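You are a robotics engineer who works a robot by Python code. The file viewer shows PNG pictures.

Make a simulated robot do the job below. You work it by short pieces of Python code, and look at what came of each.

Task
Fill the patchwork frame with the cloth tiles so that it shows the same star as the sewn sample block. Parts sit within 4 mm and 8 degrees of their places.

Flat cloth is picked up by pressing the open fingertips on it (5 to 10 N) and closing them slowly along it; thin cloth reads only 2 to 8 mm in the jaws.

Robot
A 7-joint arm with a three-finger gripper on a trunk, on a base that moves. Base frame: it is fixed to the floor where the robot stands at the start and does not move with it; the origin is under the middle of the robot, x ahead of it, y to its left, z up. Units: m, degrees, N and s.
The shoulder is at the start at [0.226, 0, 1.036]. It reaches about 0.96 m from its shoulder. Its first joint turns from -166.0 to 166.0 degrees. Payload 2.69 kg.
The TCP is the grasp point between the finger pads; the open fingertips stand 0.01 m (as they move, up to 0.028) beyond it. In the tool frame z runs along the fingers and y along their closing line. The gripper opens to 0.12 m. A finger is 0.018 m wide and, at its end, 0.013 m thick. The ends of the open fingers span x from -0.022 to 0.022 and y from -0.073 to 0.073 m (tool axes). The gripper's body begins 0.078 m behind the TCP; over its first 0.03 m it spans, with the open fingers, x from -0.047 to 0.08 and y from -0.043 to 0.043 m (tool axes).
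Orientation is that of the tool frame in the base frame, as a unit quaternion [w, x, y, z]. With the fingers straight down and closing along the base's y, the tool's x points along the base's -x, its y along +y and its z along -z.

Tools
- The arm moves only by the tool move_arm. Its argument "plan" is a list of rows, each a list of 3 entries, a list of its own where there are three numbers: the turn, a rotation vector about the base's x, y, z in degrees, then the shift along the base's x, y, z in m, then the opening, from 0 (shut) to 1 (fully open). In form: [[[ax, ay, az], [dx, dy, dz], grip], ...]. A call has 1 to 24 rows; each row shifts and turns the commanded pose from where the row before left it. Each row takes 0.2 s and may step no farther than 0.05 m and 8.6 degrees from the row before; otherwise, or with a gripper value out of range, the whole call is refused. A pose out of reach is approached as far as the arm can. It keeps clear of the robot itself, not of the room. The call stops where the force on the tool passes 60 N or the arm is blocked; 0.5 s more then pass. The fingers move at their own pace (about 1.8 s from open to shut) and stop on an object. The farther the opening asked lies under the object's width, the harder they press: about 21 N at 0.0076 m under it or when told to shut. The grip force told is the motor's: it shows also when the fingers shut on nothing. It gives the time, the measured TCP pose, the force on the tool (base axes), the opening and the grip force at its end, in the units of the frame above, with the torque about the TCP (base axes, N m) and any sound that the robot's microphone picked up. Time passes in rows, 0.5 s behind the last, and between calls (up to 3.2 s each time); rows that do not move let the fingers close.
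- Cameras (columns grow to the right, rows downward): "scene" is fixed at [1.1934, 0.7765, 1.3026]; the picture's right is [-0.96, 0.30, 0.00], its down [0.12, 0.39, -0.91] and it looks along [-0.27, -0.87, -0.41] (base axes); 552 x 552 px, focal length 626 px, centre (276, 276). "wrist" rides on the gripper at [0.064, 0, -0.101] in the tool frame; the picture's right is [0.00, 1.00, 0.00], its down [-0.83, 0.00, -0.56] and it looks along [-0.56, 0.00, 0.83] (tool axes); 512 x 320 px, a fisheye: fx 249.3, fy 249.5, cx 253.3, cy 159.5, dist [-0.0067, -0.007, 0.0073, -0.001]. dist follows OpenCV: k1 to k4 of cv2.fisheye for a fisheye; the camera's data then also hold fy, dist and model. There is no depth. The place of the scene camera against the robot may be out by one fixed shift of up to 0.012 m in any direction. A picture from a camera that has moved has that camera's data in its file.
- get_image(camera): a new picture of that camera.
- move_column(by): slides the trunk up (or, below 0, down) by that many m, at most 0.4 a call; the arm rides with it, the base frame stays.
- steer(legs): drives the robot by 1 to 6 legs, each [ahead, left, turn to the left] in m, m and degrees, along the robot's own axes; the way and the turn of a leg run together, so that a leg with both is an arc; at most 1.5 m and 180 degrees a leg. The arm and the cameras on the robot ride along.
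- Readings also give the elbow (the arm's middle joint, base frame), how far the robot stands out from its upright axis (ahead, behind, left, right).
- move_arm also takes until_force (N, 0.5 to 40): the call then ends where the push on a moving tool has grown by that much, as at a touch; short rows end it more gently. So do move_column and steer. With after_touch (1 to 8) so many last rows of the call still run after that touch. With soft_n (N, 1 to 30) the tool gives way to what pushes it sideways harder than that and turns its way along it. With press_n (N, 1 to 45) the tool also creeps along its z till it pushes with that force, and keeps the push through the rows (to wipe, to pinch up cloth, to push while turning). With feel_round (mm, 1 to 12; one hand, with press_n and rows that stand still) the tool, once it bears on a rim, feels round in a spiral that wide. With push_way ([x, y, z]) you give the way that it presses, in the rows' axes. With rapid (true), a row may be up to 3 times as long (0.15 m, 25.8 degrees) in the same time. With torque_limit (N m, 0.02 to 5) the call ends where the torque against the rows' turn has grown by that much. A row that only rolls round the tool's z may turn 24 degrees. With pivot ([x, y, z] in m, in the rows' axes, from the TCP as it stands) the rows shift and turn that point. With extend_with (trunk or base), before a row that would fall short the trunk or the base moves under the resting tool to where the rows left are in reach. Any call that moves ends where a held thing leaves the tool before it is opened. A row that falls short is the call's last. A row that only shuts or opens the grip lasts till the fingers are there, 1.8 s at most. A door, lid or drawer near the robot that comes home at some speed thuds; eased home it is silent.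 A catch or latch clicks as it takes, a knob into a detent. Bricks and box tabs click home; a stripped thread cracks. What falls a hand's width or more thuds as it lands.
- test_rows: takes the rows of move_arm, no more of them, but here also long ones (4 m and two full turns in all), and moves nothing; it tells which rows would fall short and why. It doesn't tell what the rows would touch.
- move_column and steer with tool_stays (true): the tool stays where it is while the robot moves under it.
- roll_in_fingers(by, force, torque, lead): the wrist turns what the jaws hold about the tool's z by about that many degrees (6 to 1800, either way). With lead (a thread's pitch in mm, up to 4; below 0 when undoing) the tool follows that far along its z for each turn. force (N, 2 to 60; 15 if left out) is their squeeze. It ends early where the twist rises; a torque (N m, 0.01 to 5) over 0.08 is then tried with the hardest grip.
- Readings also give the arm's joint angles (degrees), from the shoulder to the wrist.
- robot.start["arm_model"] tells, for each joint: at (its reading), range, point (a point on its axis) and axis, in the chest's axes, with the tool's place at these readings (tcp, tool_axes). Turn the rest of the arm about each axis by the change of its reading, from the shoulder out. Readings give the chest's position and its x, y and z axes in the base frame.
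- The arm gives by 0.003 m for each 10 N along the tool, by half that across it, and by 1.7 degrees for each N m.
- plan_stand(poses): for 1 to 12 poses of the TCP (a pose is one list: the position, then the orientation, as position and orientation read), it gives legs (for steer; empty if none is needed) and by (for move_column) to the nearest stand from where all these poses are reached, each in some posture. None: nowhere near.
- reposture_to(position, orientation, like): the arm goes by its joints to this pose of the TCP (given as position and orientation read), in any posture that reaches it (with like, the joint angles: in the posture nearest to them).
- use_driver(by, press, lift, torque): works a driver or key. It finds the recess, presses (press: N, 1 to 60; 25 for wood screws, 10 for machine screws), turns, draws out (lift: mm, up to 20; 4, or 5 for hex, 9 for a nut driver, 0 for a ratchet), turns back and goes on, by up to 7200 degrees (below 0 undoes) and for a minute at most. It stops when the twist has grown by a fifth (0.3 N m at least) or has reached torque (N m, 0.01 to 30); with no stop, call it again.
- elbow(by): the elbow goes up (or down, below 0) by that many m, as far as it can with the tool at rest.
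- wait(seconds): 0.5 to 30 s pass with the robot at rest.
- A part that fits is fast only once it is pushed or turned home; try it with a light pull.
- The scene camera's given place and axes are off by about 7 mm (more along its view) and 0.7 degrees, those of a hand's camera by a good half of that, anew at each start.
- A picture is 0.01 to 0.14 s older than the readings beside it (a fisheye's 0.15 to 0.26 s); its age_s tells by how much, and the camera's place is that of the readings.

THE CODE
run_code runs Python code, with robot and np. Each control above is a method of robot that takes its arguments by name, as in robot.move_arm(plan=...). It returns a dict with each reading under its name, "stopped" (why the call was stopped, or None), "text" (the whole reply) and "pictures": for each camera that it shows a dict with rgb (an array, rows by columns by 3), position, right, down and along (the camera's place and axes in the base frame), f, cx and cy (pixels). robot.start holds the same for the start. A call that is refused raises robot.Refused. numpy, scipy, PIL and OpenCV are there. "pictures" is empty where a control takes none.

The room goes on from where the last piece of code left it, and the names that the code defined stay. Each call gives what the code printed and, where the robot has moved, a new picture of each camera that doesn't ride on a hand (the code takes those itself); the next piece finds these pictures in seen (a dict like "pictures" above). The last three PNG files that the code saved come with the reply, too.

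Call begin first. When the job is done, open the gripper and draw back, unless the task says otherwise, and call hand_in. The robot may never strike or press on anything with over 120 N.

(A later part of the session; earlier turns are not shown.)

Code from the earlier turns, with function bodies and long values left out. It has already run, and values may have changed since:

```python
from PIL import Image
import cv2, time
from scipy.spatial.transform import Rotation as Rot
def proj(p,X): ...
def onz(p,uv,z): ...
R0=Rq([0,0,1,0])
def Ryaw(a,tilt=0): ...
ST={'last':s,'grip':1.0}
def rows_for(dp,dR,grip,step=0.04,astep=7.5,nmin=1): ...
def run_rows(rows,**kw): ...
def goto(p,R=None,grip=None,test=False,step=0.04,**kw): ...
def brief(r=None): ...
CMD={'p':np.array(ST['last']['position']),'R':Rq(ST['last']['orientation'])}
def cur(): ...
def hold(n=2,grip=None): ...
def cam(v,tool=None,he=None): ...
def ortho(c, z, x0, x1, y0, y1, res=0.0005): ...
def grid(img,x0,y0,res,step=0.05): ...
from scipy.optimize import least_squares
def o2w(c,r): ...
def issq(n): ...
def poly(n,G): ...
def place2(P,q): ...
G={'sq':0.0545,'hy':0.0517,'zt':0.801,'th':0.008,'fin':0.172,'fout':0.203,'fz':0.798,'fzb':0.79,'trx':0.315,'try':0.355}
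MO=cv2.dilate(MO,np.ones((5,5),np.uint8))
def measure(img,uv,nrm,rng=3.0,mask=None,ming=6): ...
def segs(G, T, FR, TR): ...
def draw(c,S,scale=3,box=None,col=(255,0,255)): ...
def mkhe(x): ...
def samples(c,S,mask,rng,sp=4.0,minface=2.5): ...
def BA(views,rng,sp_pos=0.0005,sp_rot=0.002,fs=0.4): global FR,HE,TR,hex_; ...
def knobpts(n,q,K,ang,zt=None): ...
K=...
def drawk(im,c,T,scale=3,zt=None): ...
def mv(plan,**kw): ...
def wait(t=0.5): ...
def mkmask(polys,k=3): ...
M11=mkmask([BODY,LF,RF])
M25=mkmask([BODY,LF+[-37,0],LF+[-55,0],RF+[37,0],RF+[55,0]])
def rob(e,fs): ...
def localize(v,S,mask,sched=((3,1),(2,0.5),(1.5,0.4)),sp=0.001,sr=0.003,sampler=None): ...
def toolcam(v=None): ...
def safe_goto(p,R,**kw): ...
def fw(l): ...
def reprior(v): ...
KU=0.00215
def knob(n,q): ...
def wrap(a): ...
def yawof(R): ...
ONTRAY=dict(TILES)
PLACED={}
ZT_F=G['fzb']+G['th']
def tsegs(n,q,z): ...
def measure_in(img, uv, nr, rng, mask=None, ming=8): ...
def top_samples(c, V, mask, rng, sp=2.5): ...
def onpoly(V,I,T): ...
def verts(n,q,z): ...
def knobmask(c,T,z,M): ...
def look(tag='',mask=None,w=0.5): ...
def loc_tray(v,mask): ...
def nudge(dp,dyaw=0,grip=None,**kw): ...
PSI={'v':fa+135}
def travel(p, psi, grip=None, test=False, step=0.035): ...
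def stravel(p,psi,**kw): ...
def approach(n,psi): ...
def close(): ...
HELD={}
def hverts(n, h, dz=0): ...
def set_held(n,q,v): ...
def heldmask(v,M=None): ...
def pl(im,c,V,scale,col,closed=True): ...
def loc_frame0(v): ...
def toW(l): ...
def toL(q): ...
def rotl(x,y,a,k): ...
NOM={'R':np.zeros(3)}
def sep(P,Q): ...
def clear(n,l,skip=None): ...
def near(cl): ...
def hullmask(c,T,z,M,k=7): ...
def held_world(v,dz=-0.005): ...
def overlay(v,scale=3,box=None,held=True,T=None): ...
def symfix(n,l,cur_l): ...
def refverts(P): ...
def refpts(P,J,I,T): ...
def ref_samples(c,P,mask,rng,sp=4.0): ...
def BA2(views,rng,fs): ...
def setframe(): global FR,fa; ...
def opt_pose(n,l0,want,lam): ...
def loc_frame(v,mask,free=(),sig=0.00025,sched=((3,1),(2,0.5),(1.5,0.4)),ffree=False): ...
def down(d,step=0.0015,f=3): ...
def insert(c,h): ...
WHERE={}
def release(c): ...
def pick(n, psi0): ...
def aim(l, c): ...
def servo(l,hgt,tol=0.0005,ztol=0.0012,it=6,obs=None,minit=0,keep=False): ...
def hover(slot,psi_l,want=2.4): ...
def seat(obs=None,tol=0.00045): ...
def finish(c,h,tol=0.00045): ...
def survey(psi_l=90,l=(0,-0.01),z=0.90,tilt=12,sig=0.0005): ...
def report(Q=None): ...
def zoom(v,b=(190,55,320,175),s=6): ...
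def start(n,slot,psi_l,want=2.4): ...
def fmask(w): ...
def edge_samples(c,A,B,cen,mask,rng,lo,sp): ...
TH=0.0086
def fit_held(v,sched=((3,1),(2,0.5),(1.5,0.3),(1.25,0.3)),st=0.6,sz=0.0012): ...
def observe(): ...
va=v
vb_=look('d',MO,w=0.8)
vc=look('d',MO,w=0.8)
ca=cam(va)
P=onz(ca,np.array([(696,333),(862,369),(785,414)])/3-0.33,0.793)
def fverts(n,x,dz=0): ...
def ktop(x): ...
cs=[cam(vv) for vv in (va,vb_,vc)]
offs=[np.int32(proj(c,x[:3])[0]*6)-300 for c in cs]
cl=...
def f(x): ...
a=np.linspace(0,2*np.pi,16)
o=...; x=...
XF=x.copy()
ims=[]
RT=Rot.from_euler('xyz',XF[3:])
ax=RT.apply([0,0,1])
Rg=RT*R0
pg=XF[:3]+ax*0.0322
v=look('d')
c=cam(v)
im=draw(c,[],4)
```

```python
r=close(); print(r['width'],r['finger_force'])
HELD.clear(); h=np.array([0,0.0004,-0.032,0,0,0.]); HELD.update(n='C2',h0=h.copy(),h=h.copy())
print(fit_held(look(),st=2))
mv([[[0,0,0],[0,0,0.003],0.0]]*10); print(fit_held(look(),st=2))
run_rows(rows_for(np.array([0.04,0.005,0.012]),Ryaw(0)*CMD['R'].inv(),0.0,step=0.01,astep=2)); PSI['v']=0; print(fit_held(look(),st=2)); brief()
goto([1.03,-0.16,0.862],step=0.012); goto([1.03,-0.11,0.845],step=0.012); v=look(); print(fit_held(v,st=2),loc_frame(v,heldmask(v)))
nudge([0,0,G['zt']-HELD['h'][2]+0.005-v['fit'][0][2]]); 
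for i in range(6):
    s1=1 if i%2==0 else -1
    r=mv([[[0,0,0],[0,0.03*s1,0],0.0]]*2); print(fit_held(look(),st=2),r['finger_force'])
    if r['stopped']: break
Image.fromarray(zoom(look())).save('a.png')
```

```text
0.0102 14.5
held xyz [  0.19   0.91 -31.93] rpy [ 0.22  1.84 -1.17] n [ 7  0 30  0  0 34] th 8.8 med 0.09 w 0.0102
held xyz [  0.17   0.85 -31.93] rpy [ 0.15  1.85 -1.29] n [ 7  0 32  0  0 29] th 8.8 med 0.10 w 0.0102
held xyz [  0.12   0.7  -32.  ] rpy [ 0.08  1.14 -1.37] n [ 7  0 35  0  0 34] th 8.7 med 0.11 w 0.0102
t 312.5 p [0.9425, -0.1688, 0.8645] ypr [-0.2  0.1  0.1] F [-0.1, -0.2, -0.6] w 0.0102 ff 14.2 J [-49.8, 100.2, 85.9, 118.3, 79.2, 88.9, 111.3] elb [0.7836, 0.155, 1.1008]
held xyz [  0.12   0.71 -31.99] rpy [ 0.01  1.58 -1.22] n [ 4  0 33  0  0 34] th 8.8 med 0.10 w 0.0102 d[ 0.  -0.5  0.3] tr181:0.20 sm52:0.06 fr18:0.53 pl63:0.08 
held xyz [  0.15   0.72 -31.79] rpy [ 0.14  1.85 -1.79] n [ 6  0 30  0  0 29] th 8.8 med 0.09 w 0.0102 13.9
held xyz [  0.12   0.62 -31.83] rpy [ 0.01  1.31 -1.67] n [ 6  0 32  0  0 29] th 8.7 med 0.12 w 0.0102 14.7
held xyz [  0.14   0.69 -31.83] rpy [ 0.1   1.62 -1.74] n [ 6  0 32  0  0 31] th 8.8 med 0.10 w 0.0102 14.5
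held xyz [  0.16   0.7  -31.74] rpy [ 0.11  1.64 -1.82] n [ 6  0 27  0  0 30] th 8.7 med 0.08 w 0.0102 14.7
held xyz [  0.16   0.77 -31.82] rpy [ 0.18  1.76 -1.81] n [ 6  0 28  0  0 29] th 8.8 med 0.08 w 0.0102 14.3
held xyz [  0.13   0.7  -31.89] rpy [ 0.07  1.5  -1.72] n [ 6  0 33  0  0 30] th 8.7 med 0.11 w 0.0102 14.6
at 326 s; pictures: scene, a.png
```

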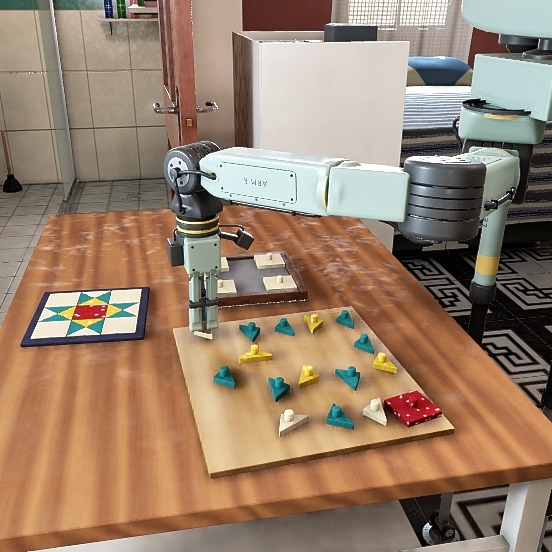

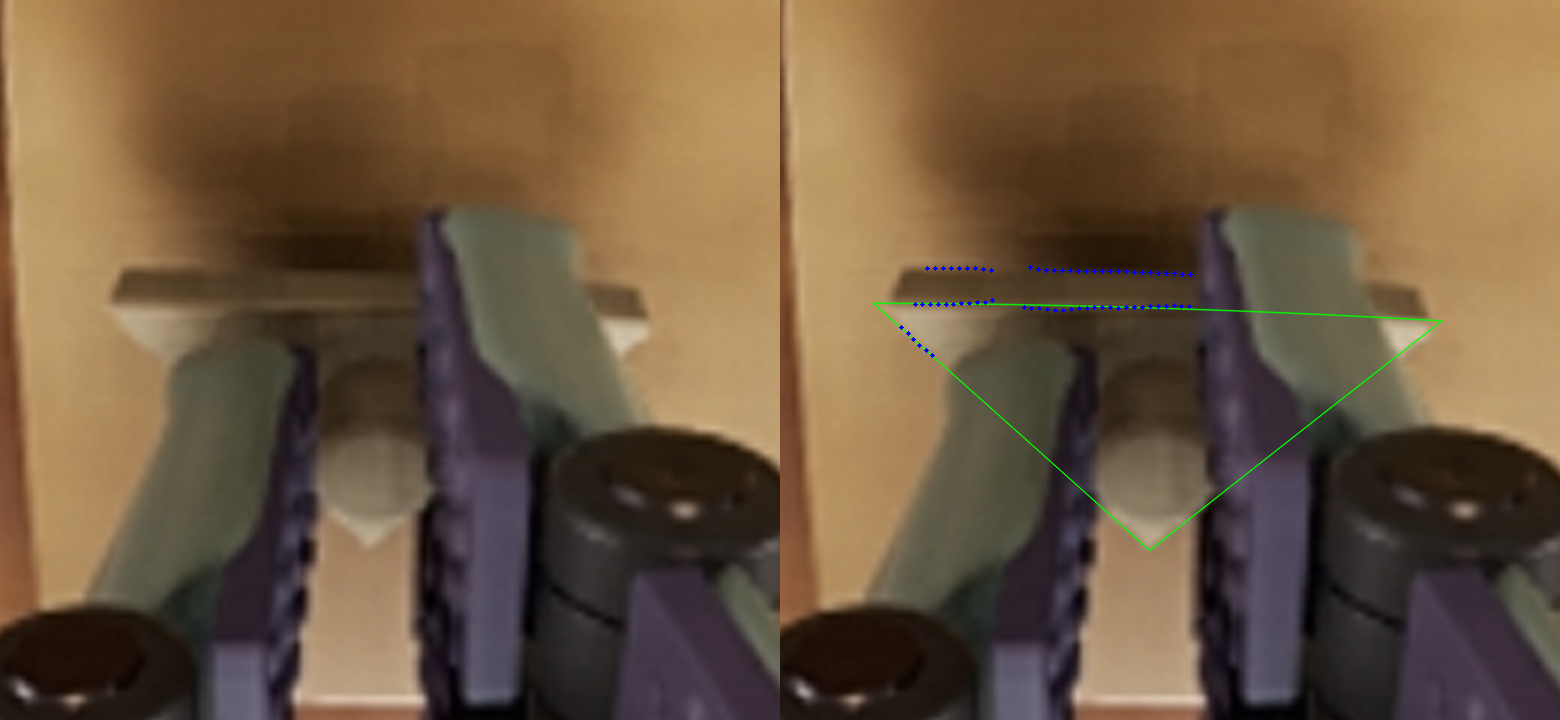

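```python
def travel(p,psi,grip=None,test=False,step=0.035):
    p0,Rc=cur(); grip=ST['grip'] if grip is None else grip
    y0=PSI['v']+wrap(yawof(Rc)-PSI['v']); dy=psi-y0; dp=np.array(p)-p0
    Rz=Rot.from_euler('z',dy,degrees=True); fix=(Ryaw(psi)*(Rz*Rc).inv())
    if test: return robot.test_rows(plan=[[[0.,0.,float(dy/20)],[float(x) for x in dp/20],float(grip)]]*20)['text']
    step,astep=(0.012,4.0) if HELD else (0.03,7.5)
    n=int(max(1,np.ceil(np.linalg.norm(dp)/step),np.ceil(abs(dy)/astep)))
    nseg=int(np.ceil(n/20))
    for k in range(nseg):
        m=int(np.ceil(n/nseg))
        w=np.array([0.3,0.7]+[1.0]*(m-2)+[0.7,0.3]) if m>3 else np.ones(m)
        w=w/w.sum()/nseg
        r=mv([[[0.,0.,float(dy*a)],[float(x) for x in dp*a],float(grip)] for a in w])
        if r['stopped']: PSI['v']=y0+dy*(k+0.5)/nseg; return r
    if np.linalg.norm(fix.as_rotvec(degrees=True))>0.05: r=run_rows(rows_for(np.zeros(3),fix,grip))
    PSI['v']=psi; return r
ZTR=0.871
def pick(n,psi0):
    q=ONTRAY[n]; a=np.degrees(q[2]); psi=psi0+((a-psi0+45)%90-45); kx=knob(n,q)
    if CMD['p'][2]<ZTR-0.005: nudge([0,0,ZTR-CMD['p'][2]])
    stravel([*kx,ZTR],psi,grip=0.2)
    nudge(np.array([*kx,0.845])-np.array(ST['last']['position']))
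    fwd=np.array([np.cos(np.radians(psi)),np.sin(np.radians(psi))]); bs=[]
    for att in range(3):
        for i in range(9):
            v=look('p',M25); L=loc_tray(v,M25); p=v['fit'][0]
            c=cam(v); qq=q.copy()
            for rng in (2.5,1.5):
                I,T,uv,nr=top_samples(c,verts(n,qq,G['zt']),knobmask(c,{n:qq},G['zt'],M25),rng,sp=1.5)
                qq=least_squares(lambda z:np.concatenate([rob(((proj(c,onpoly(verts(n,z,G['zt']),I,T))-uv)*nr).sum(1),0.4)*0.5,(z-q)/([0.0003,0.0003,0.012] if att==0 else [0.001,0.001,0.04])]),qq,x_scale=0.001).x
            tg=np.array([*(knob(n,qq)-0.0001*fwd),0.8286]); e=tg-p; bs.append(p-CMD['p'])
            if abs(e[:2]@fwd)<0.0004 and np.abs(e[:2]).max()<0.0012 and -0.0009<e[2]<0.0012: break
            if i==8: break
            d=tg-np.mean(bs[-3:],0)-CMD['p']
            if np.abs(e[:2]).max()>0.003: d[2]=0
            if np.linalg.norm(d)<0.0005: d[:2]+=0.0004*fwd*np.sign(e[:2]@fwd)
            if ST['last']['force'][2]>2.5: d[2]=max(d[2],0.001)
            r=nudge(d,**({'until_force':5} if d[2]<-0.003 else {}))
        assert np.abs(e).max()<0.002
        r=close(); print('pick',n,'psi %.1f it%d'%(psi,i),'e',np.round(e*1000,1),L['med'],'tile shift',np.round((qq-q)*[1000,1000,57.3],1),'w',r['width'],'j7',ST['last']['joint angles'][6])
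        if r['width']<0.0106 or att==2: break
        mv([[[0,0,0],[0,0,0],0.2]]); q=qq
    del ONTRAY[n]; v1=look('g',M11); set_held(n,qq,v); loc_tray(v1,heldmask(v1)); set_held(n,qq,v1); HELD['h0'][1]=0.0003
    print(' ',fit_held(v1))
    assert 0.009<ST['last']['width']<0.013
    mv([[[0,0,0],[0,0,0.004],0.0]]*2+[[[0,0,0],[0,0,0.0085],0.0]]*4)
    v2=look('g'); print(' ',fit_held(v2)); ST['v']=v2
c,h=hover('C2',0); Image.fromarray(zoom(ST['v'])).save('a.png'); finish(c,h)
Image.fromarray(overlay(ST['v'])).save('b.png')
```

```text
slot C2 final [-75.1   0. ] {'rx': 0.5, 'S3': 2.6, 'S4': 2.4} insert [-73.3   0. ] -0.0 {'rx': 2.3, 'S3': 2.6, 'S4': 2.4}
   it2 h 13.8 e [ 0.09 -0.39] da 0.33 F [-0.1, 0.0, 0.1] cl {'rx': 2.0, 'S3': 3.0, 'S4': 2.0} | d[ 0.1 -0.4 -0.3] tr179:0.11 fr100:0.17 pl189:0.15 
  held xyz [  0.1    0.7  -31.92] rpy [ 0.01  0.19 -1.92] n [ 6  1 35  0  0 34] th 8.8 med 0.27 w 0.0102 j7 89.0
STOPPED: stopped in row 10: the force on the tool changed by as much as was asked; the commanded po
  down: h 0.8 F [-0.3, -0.3, 0.2] {'rx': 2.0, 'S3': 2.9, 'S4': 2.2} held xyz [  0.05   0.74 -32.63] rpy [ 0.01 -0.1  -0.92] n [ 6  0 36  0  0 23] th 8.5 med 0.17 w 0.0102
   it10 h 0.8 e [-0.06 -0.08] da -1.10 F [-0.2, 0.4, 0.4] cl {'rx': 0.0, 'S3': 2.5, 'S4': 2.5} | d[0.5 0.5 0.4] tr163:0.15 fr88:0.16 pl204:0.17 
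  after d[-0.8 -0.2 -0.6] tr184:0.12 sm11:0.18 fr103:0.15 pl278:0.17 {'C2': [0.5, -0.1, 0.2]} 65
  placed C2 C2 off nominal [-0.   0.1] 1.3 {'rx': 0.4, 'S3': 2.3, 'S4': 2.7}
at 353 s; pictures: scene, a.png, b.png
```

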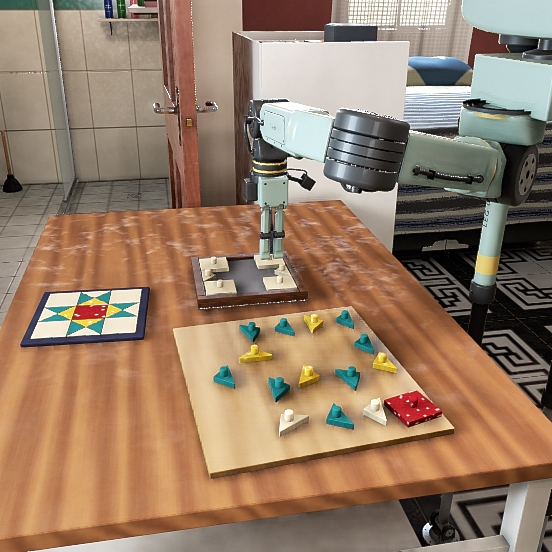

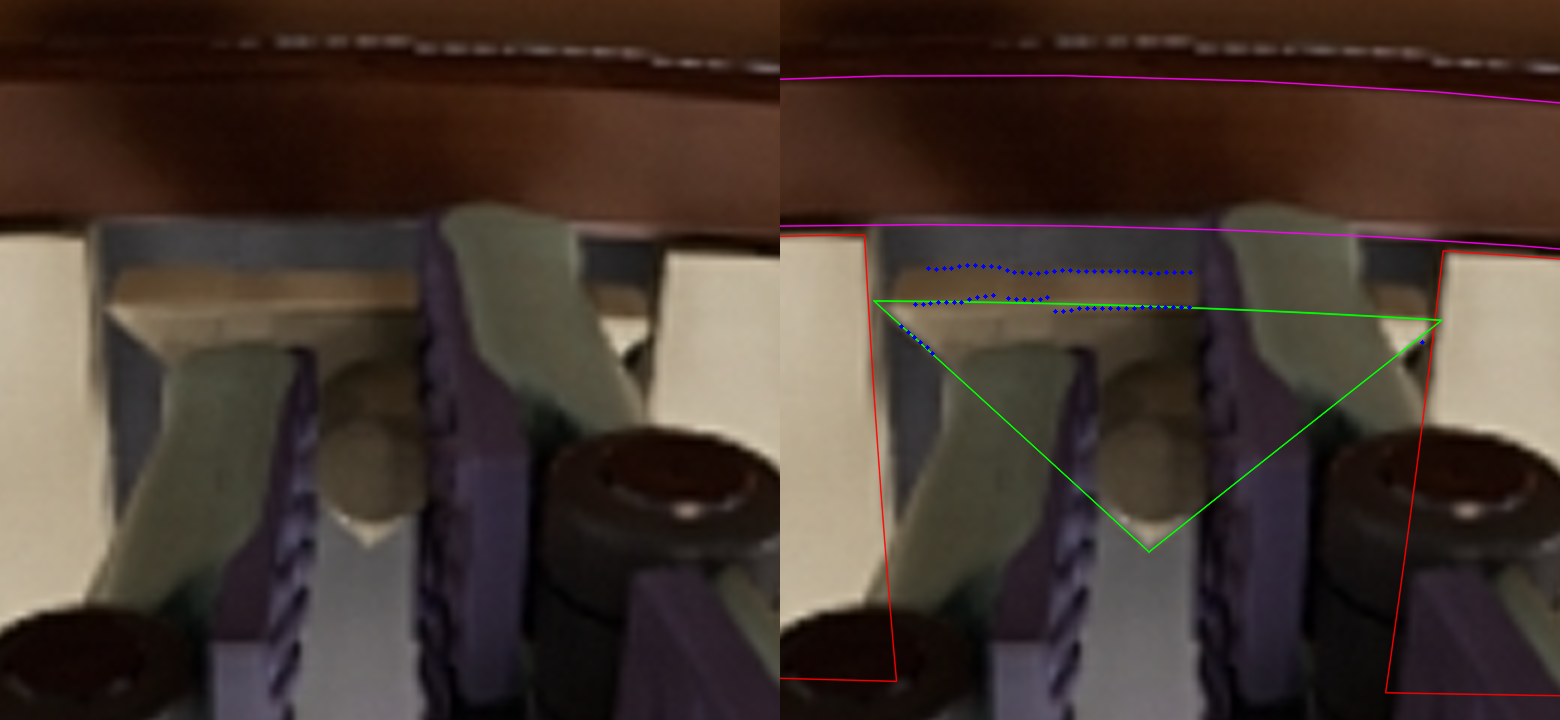

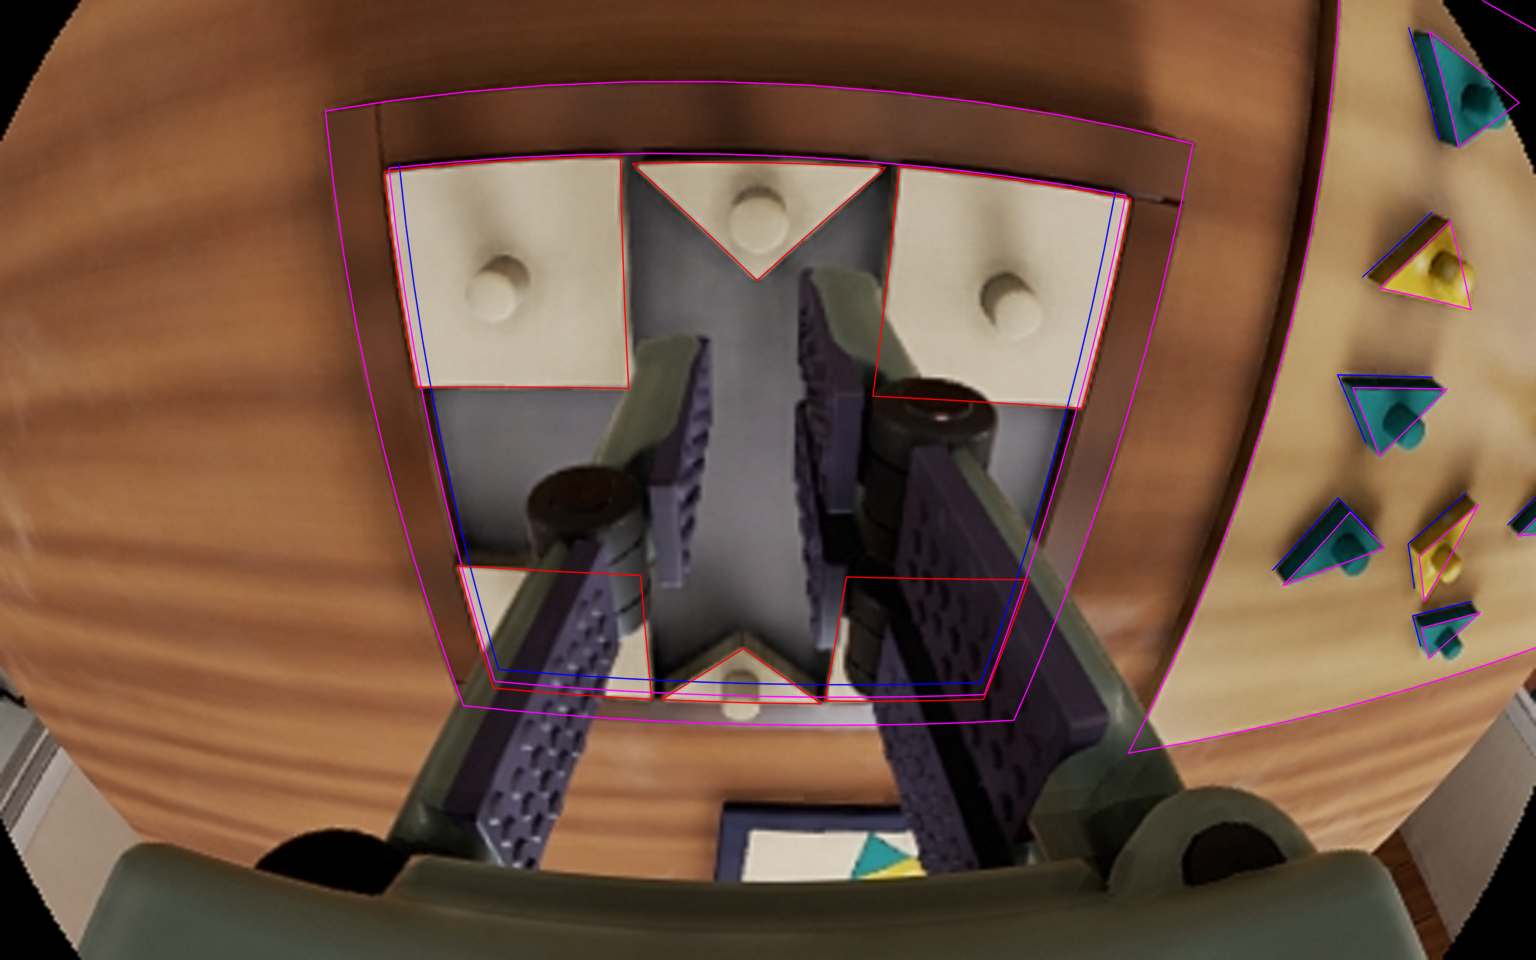

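```python
def fit_held(v,sched=((3,1),(2,0.5),(1.5,0.3),(1.25,0.3)),st=0.6,sz=0.0012):
    n=HELD['n']; h=HELD['h'].copy(); h0=HELD['h0'].copy(); c=toolcam(v); sig=np.array([0.001,0.001,sz,np.radians(st),np.radians(st),0.1]); w=v['read']['width']
    if w<0.0104: h0[:2]=[0.0001,0.0006]; sig[:2]=[0.0003,0.0004]
    a=np.linspace(0,2*np.pi,16)
    for rng,fs in sched:
        M=fmask(w); kp=np.vstack([R0.inv().apply(np.stack([h[0]+0.0056*np.cos(a),h[1]+0.0056*np.sin(a),np.full(16,h[2]+z)],1)) for z in (0.0005,0.0125)])
        cv2.fillConvexPoly(M,cv2.convexHull(np.int32(np.round(proj(c,kp)))),1)
        V=[hverts(n,h),hverts(n,h,-TH)]; m=len(V[0]); cen=proj(c,V[0].mean(0))[0]; Lv=[];I=[];T=[];UV=[];NR=[]
        for i in range(m):
            for lv in (0,1):
                A,B=V[lv][i],V[lv][(i+1)%m]
                if lv==1:
                    no=(A+B)/2-V[1].mean(0); e=(B-A)/np.linalg.norm(B-A); no-=e*(no@e); no/=np.linalg.norm(no); dv=c['position']-(A+B)/2
                    if no@dv/np.linalg.norm(dv)<0.2 or rng>2: continue
                t,uv,nr=edge_samples(c,A,B,cen,M,rng,0.05 if (m==4 or (i==2 and rng<2)) else 0.075,2 if m==4 else 1.25)
                Lv+=[lv]*len(t); I+=[i]*len(t); T.append(t); UV.append(uv); NR.append(nr)
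        Lv=np.array(Lv);I=np.array(I);T=np.concatenate(T);uv=np.concatenate(UV);nr=np.concatenate(NR)
        def ef(x):
            V=np.array([hverts(n,x[:6]),hverts(n,x[:6],-TH+x[6])]); X=V[Lv,I]+T[:,None]*(V[Lv,(I+1)%m]-V[Lv,I])
            return ((proj(c,X)-uv)*nr).sum(1)
        o=least_squares(lambda x:np.concatenate([rob(ef(x),max(fs,0.45))*0.7,(x[:6]-h0)/sig,[x[6]/0.0004]]),np.append(h,0),x_scale=0.001); h=o.x[:6]
    hs=HELD.setdefault('hs',[]); hs.append(h.copy()); hm=np.median(hs[-7:],0)
    if abs(h[5]-hm[5])>np.radians(1.8) or abs(h[2]-hm[2])>0.0013: hm=h
    HELD['h']=hm.copy(); HELD['pts']=uv
    return 'held xyz %s rpy %s (yaw used %.2f) n %s med %.2f w %.4f'%(np.round(h[:3]*1000,2),np.round(np.degrees(h[3:]),2),np.degrees(hm[5]),np.bincount(I+m*Lv),np.median(abs(ef(o.x))),w)
c,h=start('C3','C1',0)
```

```text
pick C3 psi 22.8 it1 e [ 0.1 -0.7  0.2] 0.11 tile shift [-0.1 -0.  -0.2] w 0.01 j7 135.2
  held xyz [  0.04   0.55 -31.81] rpy [ -0.02  -0.11 -87.44] (yaw used -87.44) n [15  5  3 28] med 0.20 w 0.0100
  held xyz [  0.01   0.79 -32.27] rpy [ -0.07  -0.08 -87.85] (yaw used -87.64) n [28  5  3 10] med 0.20 w 0.0100
 slot C1 final [ 0.  75.1] {'ry': 0.5, 'S2': 1.6, 'S4': 2.5} insert [-0.4 73.3] -0.0 {'ry': 2.3, 'S2': 2.0, 'S4': 2.0}
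   it2 h 13.3 e [-0.15  0.23] da -0.49 F [0.4, 0.1, -0.2] cl {'ry': 2.2, 'S2': 1.9, 'S4': 2.2} | d[-0.4 -1.2 -0.8] tr202:0.12 sm18:0.35 fr116:0.12 pl291:0.11 
  held xyz [  0.09   0.65 -31.56] rpy [ -0.08  -0.16 -87.07] (yaw used -87.15) n [26  6  2 15] med 0.22 w 0.0100 j7 109.7
at 377 s; pictures: scene, a.png
```

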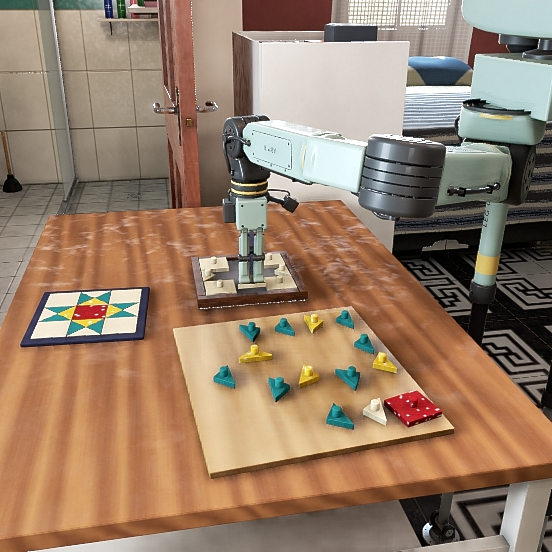

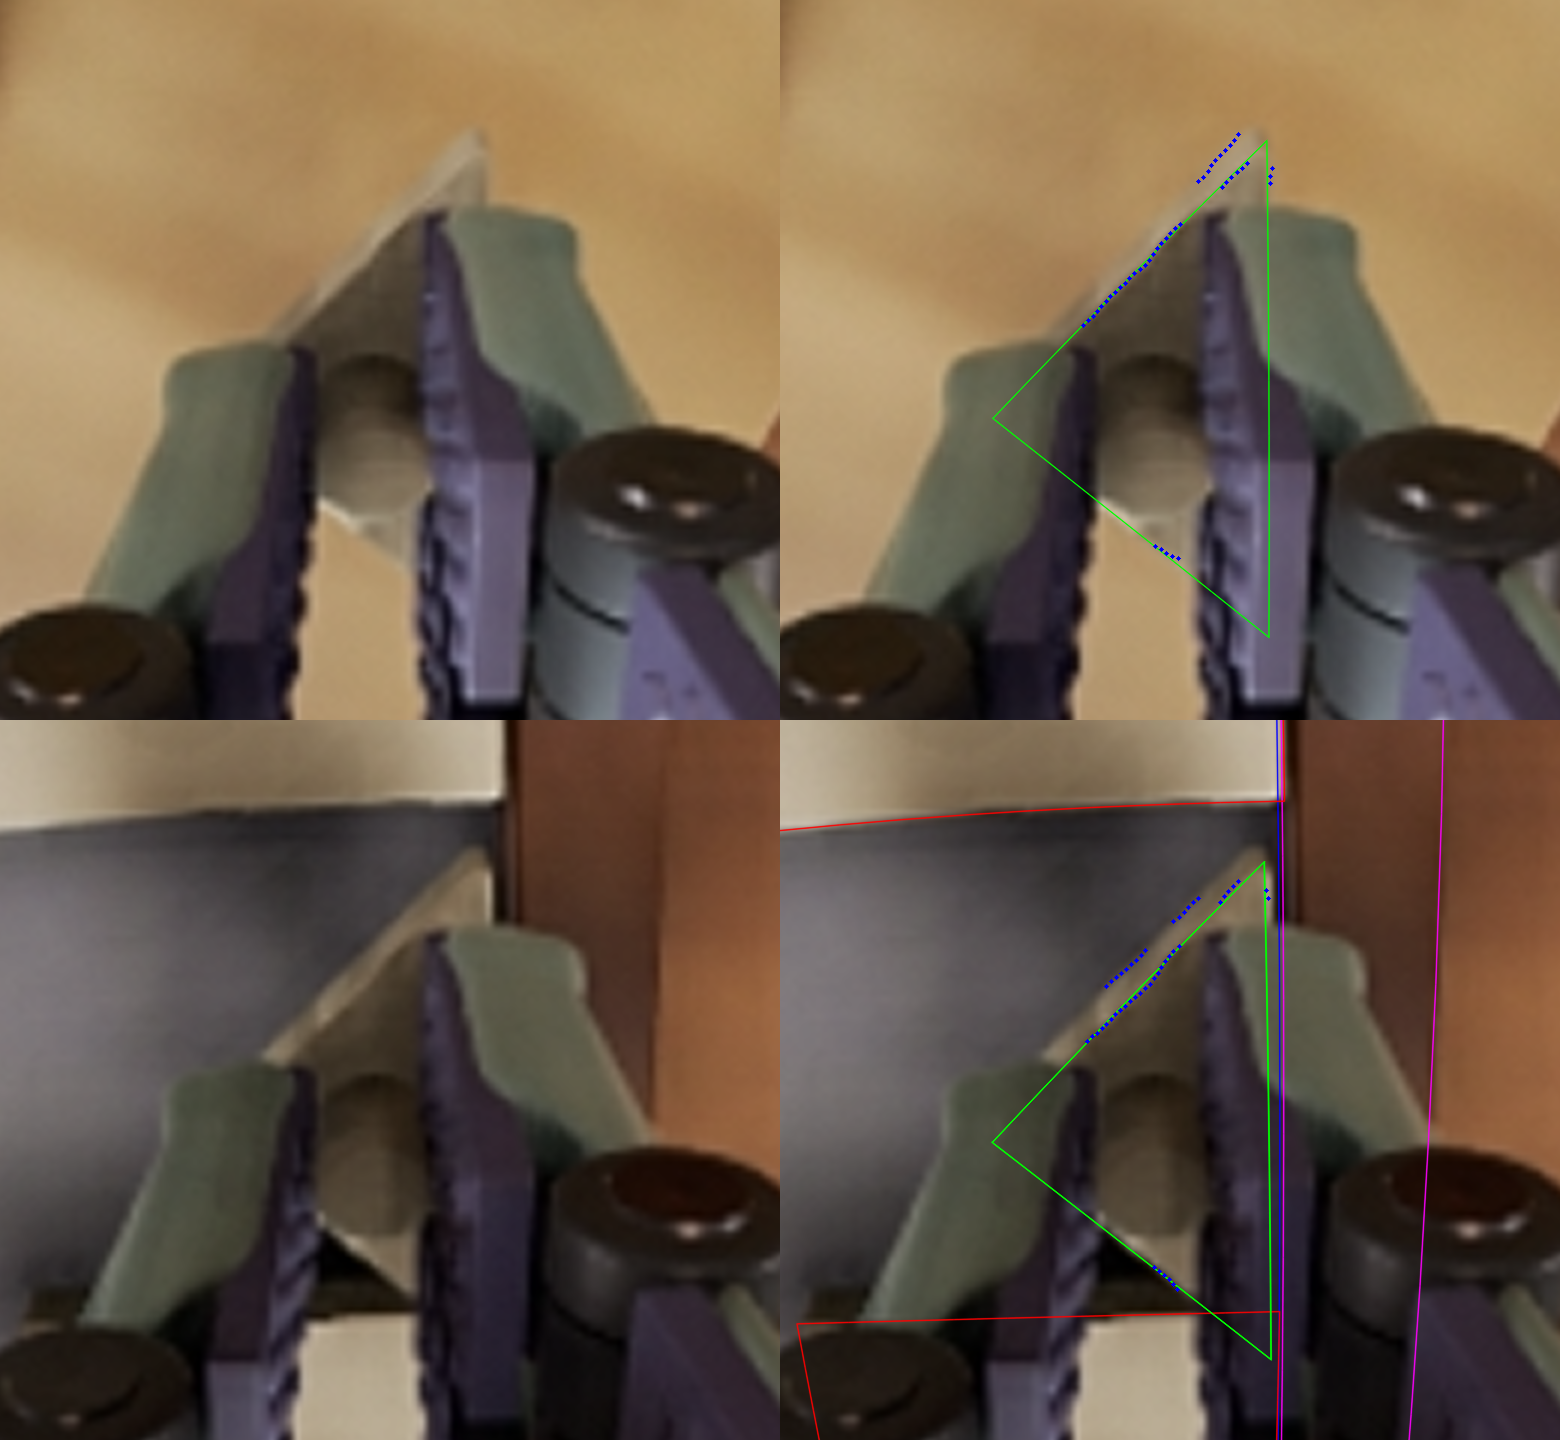

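```python
finish(c,h); Image.fromarray(zoom(ST['v'],(160,10,350,150),5)).save('b.png')
c,h=start('C1','C3',180); finish(c,h); Image.fromarray(zoom(ST['v'],(160,10,350,150),5)).save('c.png')
```

```text
STOPPED: stopped in row 10: the force on the tool changed by as much as was asked; the commanded po
  down: h 0.3 F [0.2, 0.0, 0.4] {'ry': 3.1, 'S2': 1.6, 'S4': 2.5} held xyz [  0.04   0.51 -31.73] rpy [ -0.05  -0.15 -88.21] (yaw used -87.30) n [22  7  3 17] med 0.26 w 0.0100
   it4 h 1.2 e [ 0.43 -0.1 ] da -0.12 F [-0.7, -0.4, -0.1] cl {'ry': 0.4, 'S2': 2.1, 'S4': 2.0} | d[-0.1 -0.5 -0.7] tr200:0.11 sm17:0.17 fr116:0.12 pl296:0.12 
  after d[-0.1 -0.6  0.1] tr184:0.15 sm22:0.24 fr95:0.13 pl268:0.11 {'C3': [-0.3, -0.0, -1.2]} 56
  placed C3 C1 off nominal [-0.7  0.5] -1.1 {'ry': -0.0, 'S2': 2.3, 'S4': 2.0}
pick C1 psi 73.9 it2 e [-0.   0.2 -0.4] 0.16 tile shift [-0.1  0.3 -0.4] w 0.0104 j7 84.8
  held xyz [  0.17   0.98 -32.76] rpy [ -0.23  -0.15 -86.82] (yaw used -86.82) n [25  3  4 24] med 0.13 w 0.0104
  held xyz [  0.24   0.98 -32.75] rpy [ -0.17  -0.09 -86.54] (yaw used -86.68) n [28  4  4 17] med 0.13 w 0.0104
 slot C3 final [  0.  -75.1] {'ry': 0.5, 'S1': 2.6, 'S3': 2.4} insert [  0.  -73.3] -0.0 {'ry': 2.3, 'S1': 2.6, 'S3': 2.4}
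   it4 h 13.9 e [-0.39  0.06] da -0.09 F [0.0, 0.1, 0.5] cl {'ry': 2.2, 'S1': 2.2, 'S3': 2.8} | d[ 0.1 -0.9 -0.4] tr105:0.15 fr94:0.11 pl316:0.10 
  held xyz [  0.05   0.67 -32.26] rpy [ -0.37  -0.43 -87.83] (yaw used -87.83) n [28  8  3 39] med 0.25 w 0.0102 j7 -80.4
STOPPED: stopped in row 10: the force on the tool changed by as much as was asked; the commanded po
  down: h 0.2 F [-0.2, -0.6, 0.6] {'ry': 2.3, 'S1': 2.8, 'S3': 2.2} held xyz [  0.07   0.74 -32.37] rpy [ -0.38  -0.39 -87.99] (yaw used -87.84) n [23  8  3 36] med 0.21 w 0.0102
   it2 h 1.2 e [ 0.43 -0.09] da -0.08 F [0.0, -0.3, 0.3] cl {'ry': 0.5, 'S1': 3.1, 'S3': 1.9} | d[ 0.   0.4 -0.2] tr93:0.15 fr91:0.10 pl319:0.09 
  after d[ 0.5 -0.2 -0.1] tr108:0.18 fr82:0.13 pl300:0.12 {'C1': [0.8, 0.4, -2.1]} 57
  placed C1 C3 off nominal [ 0.3 -0. ] -2.0 {'ry': 0.0, 'S1': 2.7, 'S3': 2.5}
at 428 s; pictures: scene, b.png, a.png, c.png
```

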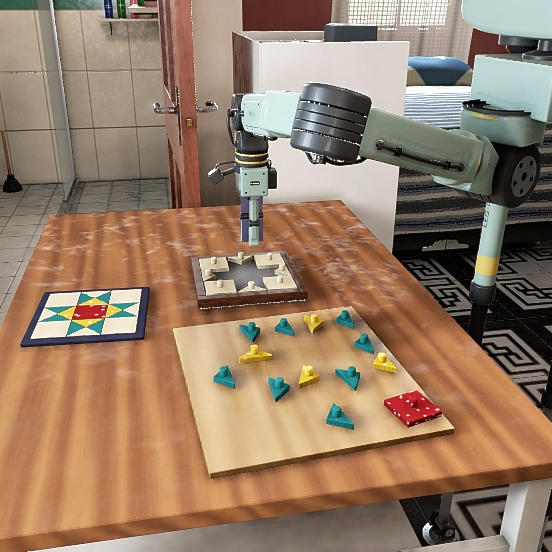

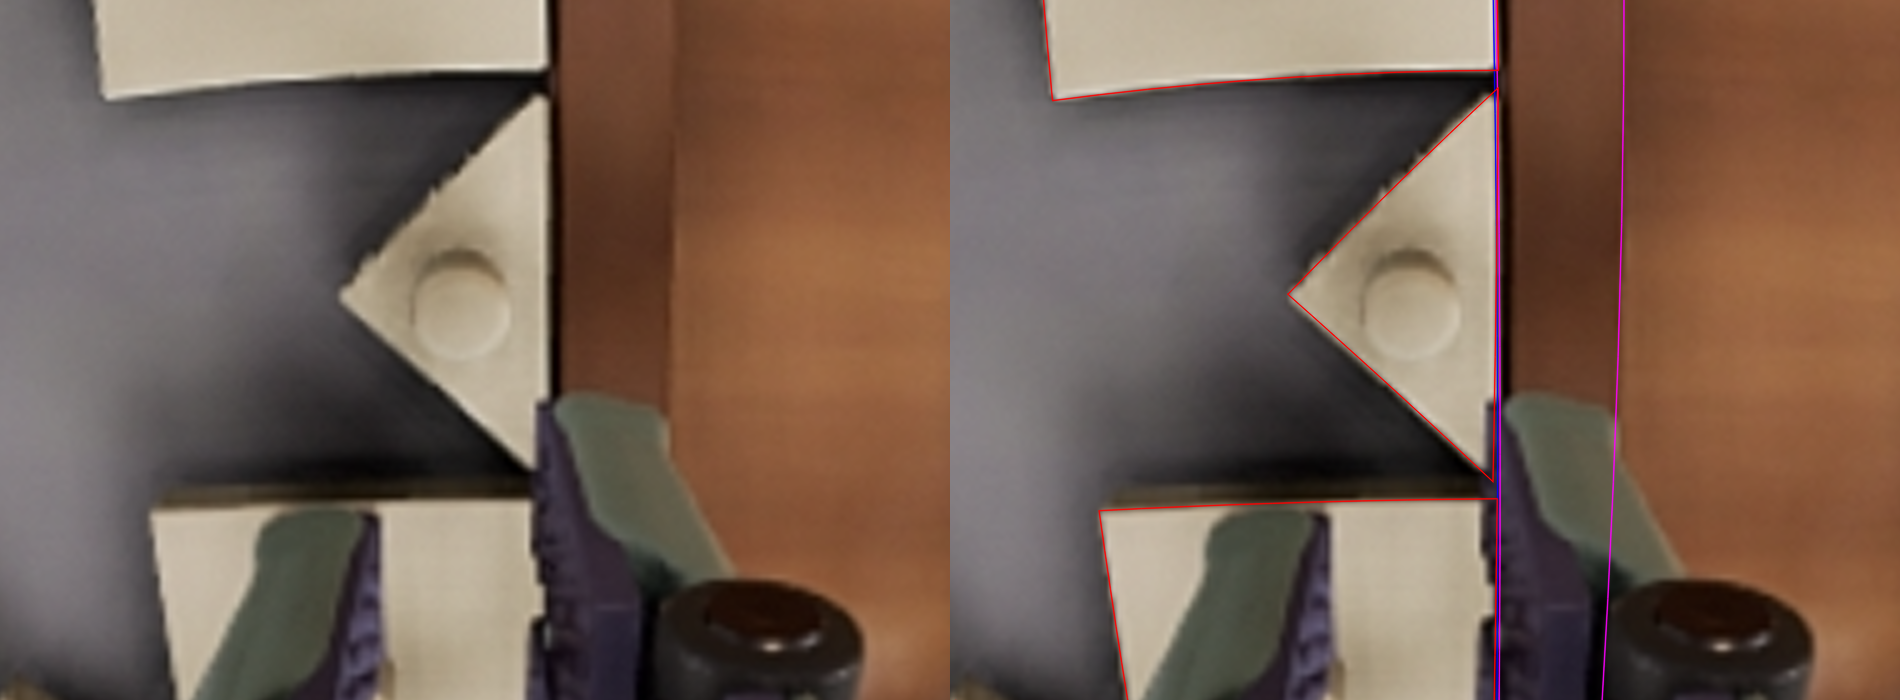

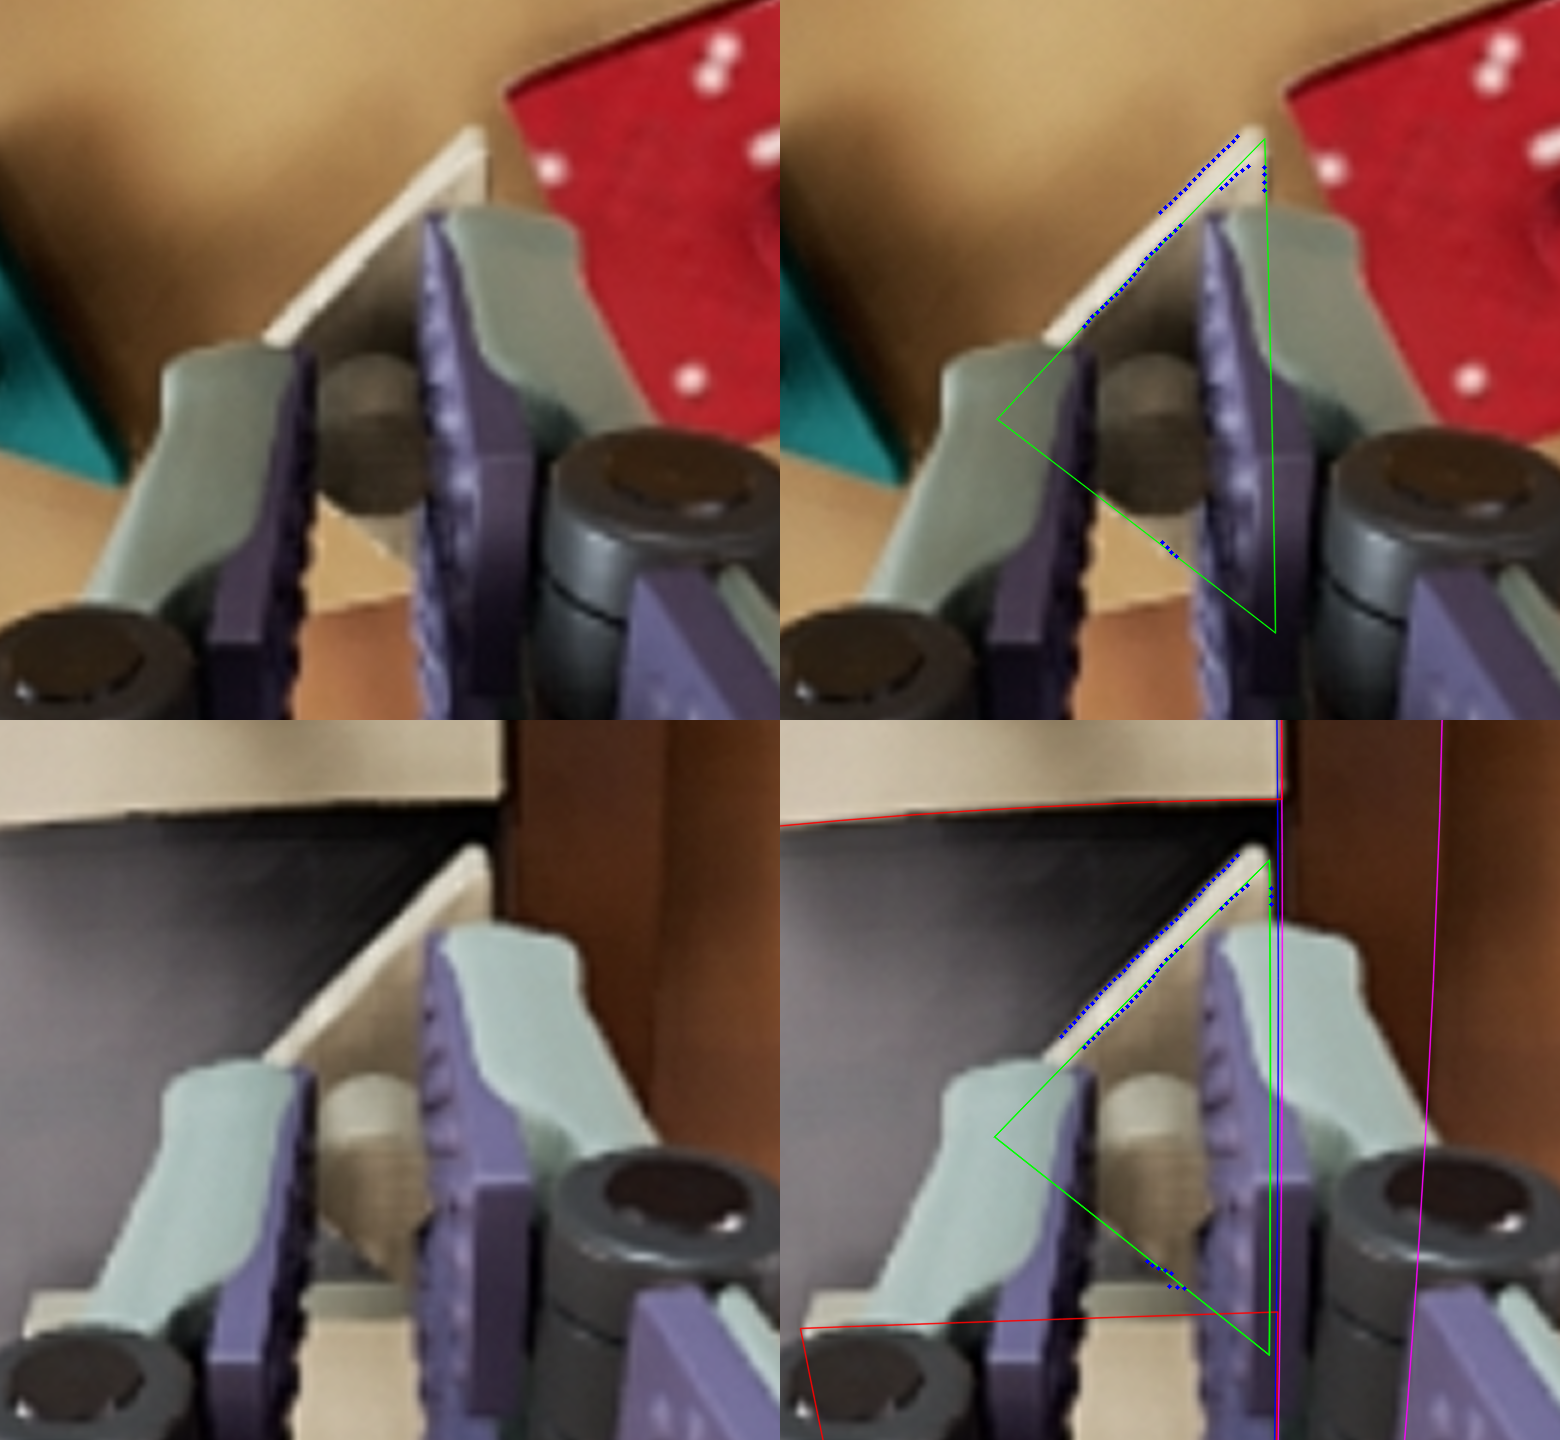

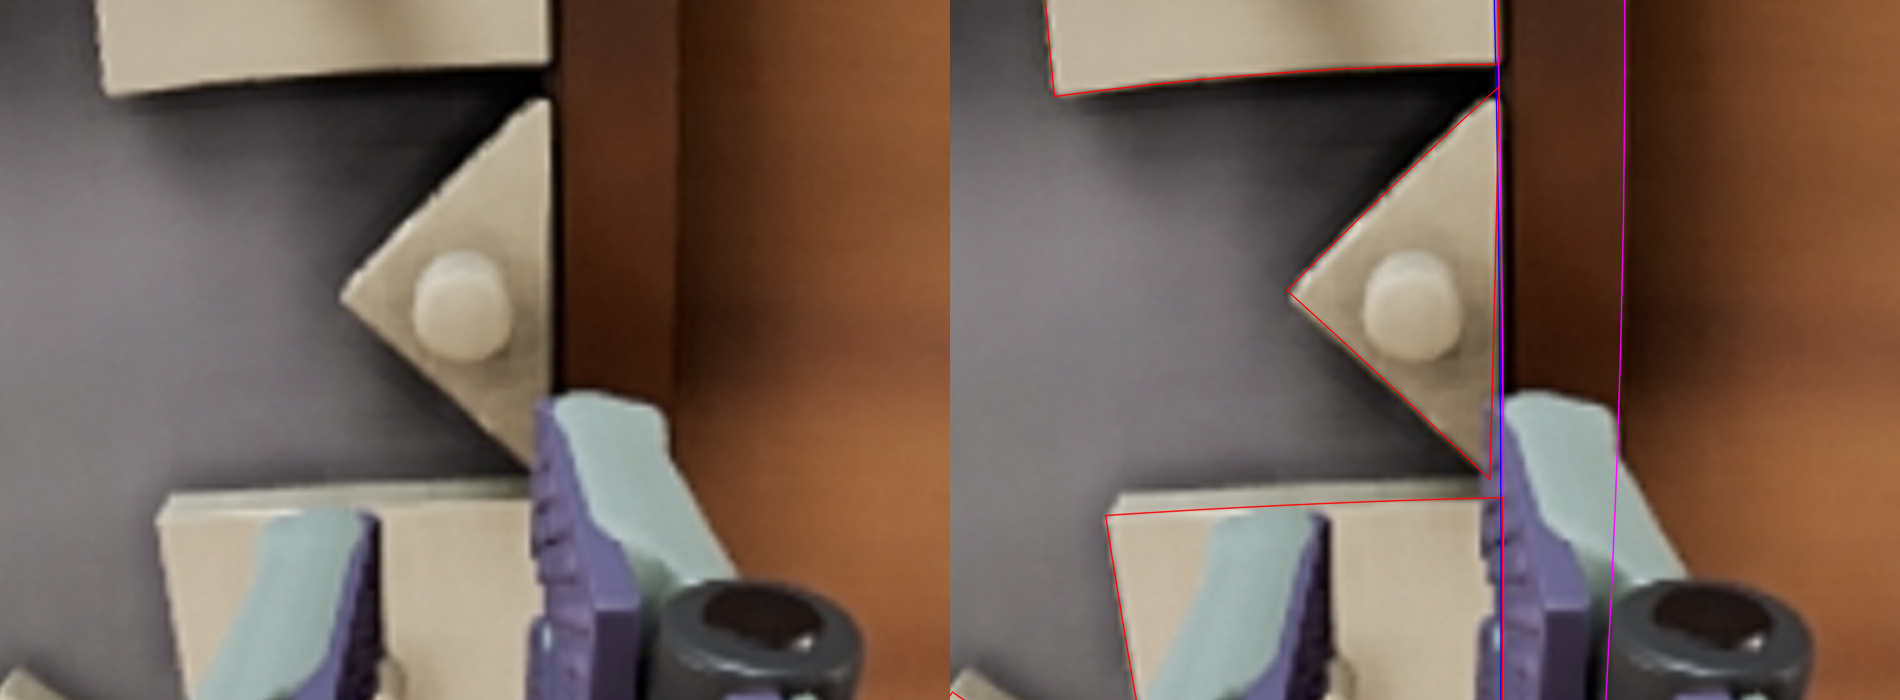

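```python
def grow(n,g):
    P=poly(n,G)
    if issq(n): return P*(1+2*g/G['sq'])
    k=np.array([KU,0]); return k+(P-k)*(1+g/0.011)
GROW={}
def verts(n,q,z,g=None):
    P=place2(grow(n,GROW.get(n[0],0) if g is None else g),q); return np.column_stack([P,np.full(len(P),z)])
def fit_tiles(views,T,z,names=None,sg=0.001):
    out={}
    for n in names or T:
        x=np.append(T[n],GROW.get(n[0],0))
        for rng,fs in ((2.5,0.8),(1.75,0.5),(1.5,0.5)):
            obs=[(cam(v),top_samples(cam(v),verts(n,x[:3],z,x[3]),knobmask(cam(v),T,z,v['mask']),rng,sp=1.5)) for v in views]
            ef=lambda x:np.concatenate([((proj(c,onpoly(verts(n,x[:3],z,x[3]),I,T_))-uv)*nr).sum(1) for c,(I,T_,uv,nr) in obs])
            x=least_squares(lambda x:np.concatenate([rob(ef(x),fs)*0.6,(x[:3]-T[n])/[sg,sg,sg*40],[x[3]/0.0005]]),x,x_scale=0.001).x
        out[n]=(x,len(ef(x)),np.median(abs(ef(x))))
    return out
sv=[survey(180,(0.02,0),0.885),survey(90,(0,-0.025),0.885),survey(0,(-0.02,0),0.885)]
for vs in ([sv[0]],[sv[1]],[sv[2]],sv):
    o=fit_tiles(vs,PLACED,ZT_F); print('--')
    for n,(x,m,md) in o.items():
        l=toL(x[:3]); e=l-symfix(n,NOM[WHERE[n]],l); print(n,WHERE[n],np.round(e[:2]*1000,1),round(np.degrees(e[2]),1),'grow %.2f'%(x[3]*1000),m,round(md,2))
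Image.fromarray(overlay(sv[1],4,(110,10,400,260),T={n:x[0][:3] for n,x in o.items()})).save('a.png')
```

```text
d[-0.3 -0.7  0.1] tr132:0.20 fr146:0.27 pl481:0.13 
d[-1.2 -0.1 -0. ] tr65:0.17 sm28:0.07 fr153:0.20 pl482:0.13 
d[-1.5 -0.4  0.7] tr121:0.15 fr136:0.20 pl495:0.16 
--
S1 S3 [ 0.9 -0.4] -0.3 grow 0.07 182 0.16
S2 S0 [-0.2 -0. ] -0.6 grow -0.00 179 0.08
S3 S2 [-0.8 -0.3] 0.0 grow 0.05 145 0.08
S4 S1 [-0.7  0.8] 0.0 grow -0.01 145 0.13
C4 C0 [0.7 0.1] 0.1 grow 0.31 115 0.06
C2 C2 [0.2 0.1] 1.3 grow 0.29 59 0.12
C3 C1 [-0.4  0.4] -0.2 grow 0.23 83 0.09
C1 C3 [-0.4 -0.3] -1.0 grow 0.20 75 0.08
--
S1 S3 [ 1.  -0.7] 0.1 grow -0.04 179 0.11
S2 S0 [-0.2  0.3] -0.5 grow 0.03 143 0.08
S3 S2 [-0.4 -0.7] -0.2 grow 0.22 182 0.25
S4 S1 [-0.5  1.2] 0.0 grow 0.06 142 0.16
C4 C0 [0.8 0.3] 0.2 grow 0.18 86 0.09
C2 C2 [-0.   0.3] 1.1 grow 0.29 81 0.08
C3 C1 [-0.4  0.7] -0.2 grow 0.26 71 0.06
C1 C3 [-0.3 -0.3] -0.8 grow 0.33 115 0.06
--
S1 S3 [ 0.9 -0.3] -0.1 grow 0.06 145 0.26
S2 S0 [-0.6  0.1] -0.3 grow -0.02 145 0.14
S3 S2 [-0.9 -0.3] 0.3 grow 0.12 182 0.17
S4 S1 [-1.1  0.8] 0.1 grow -0.09 179 0.06
C4 C0 [0.5 0.3] 0.2 grow 0.07 72 0.08
C2 C2 [-0.2  0.1] 1.5 grow 0.32 115 0.05
C3 C1 [-0.5  0.5] -0.2 grow 0.23 88 0.06
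C1 C3 [-0.3 -0.3] -0.8 grow 0.23 88 0.08
--
S1 S3 [ 0.9 -0.6] -0.0 grow 0.00 505 0.13
S2 S0 [-0.3  0.1] -0.5 grow 0.01 467 0.14
S3 S2 [-0.8 -0.5] 0.1 grow 0.08 506 0.18
S4 S1 [-0.9  0.9] -0.0 grow -0.07 460 0.17
C4 C0 [0.7 0.2] 0.2 grow 0.25 275 0.12
C2 C2 [-0.1  0.2] 1.3 grow 0.32 258 0.16
C3 C1 [-0.4  0.5] -0.2 grow 0.24 242 0.11
C1 C3 [-0.4 -0.3] -0.8 grow 0.28 279 0.09
at 445 s; pictures: scene, a.png
```

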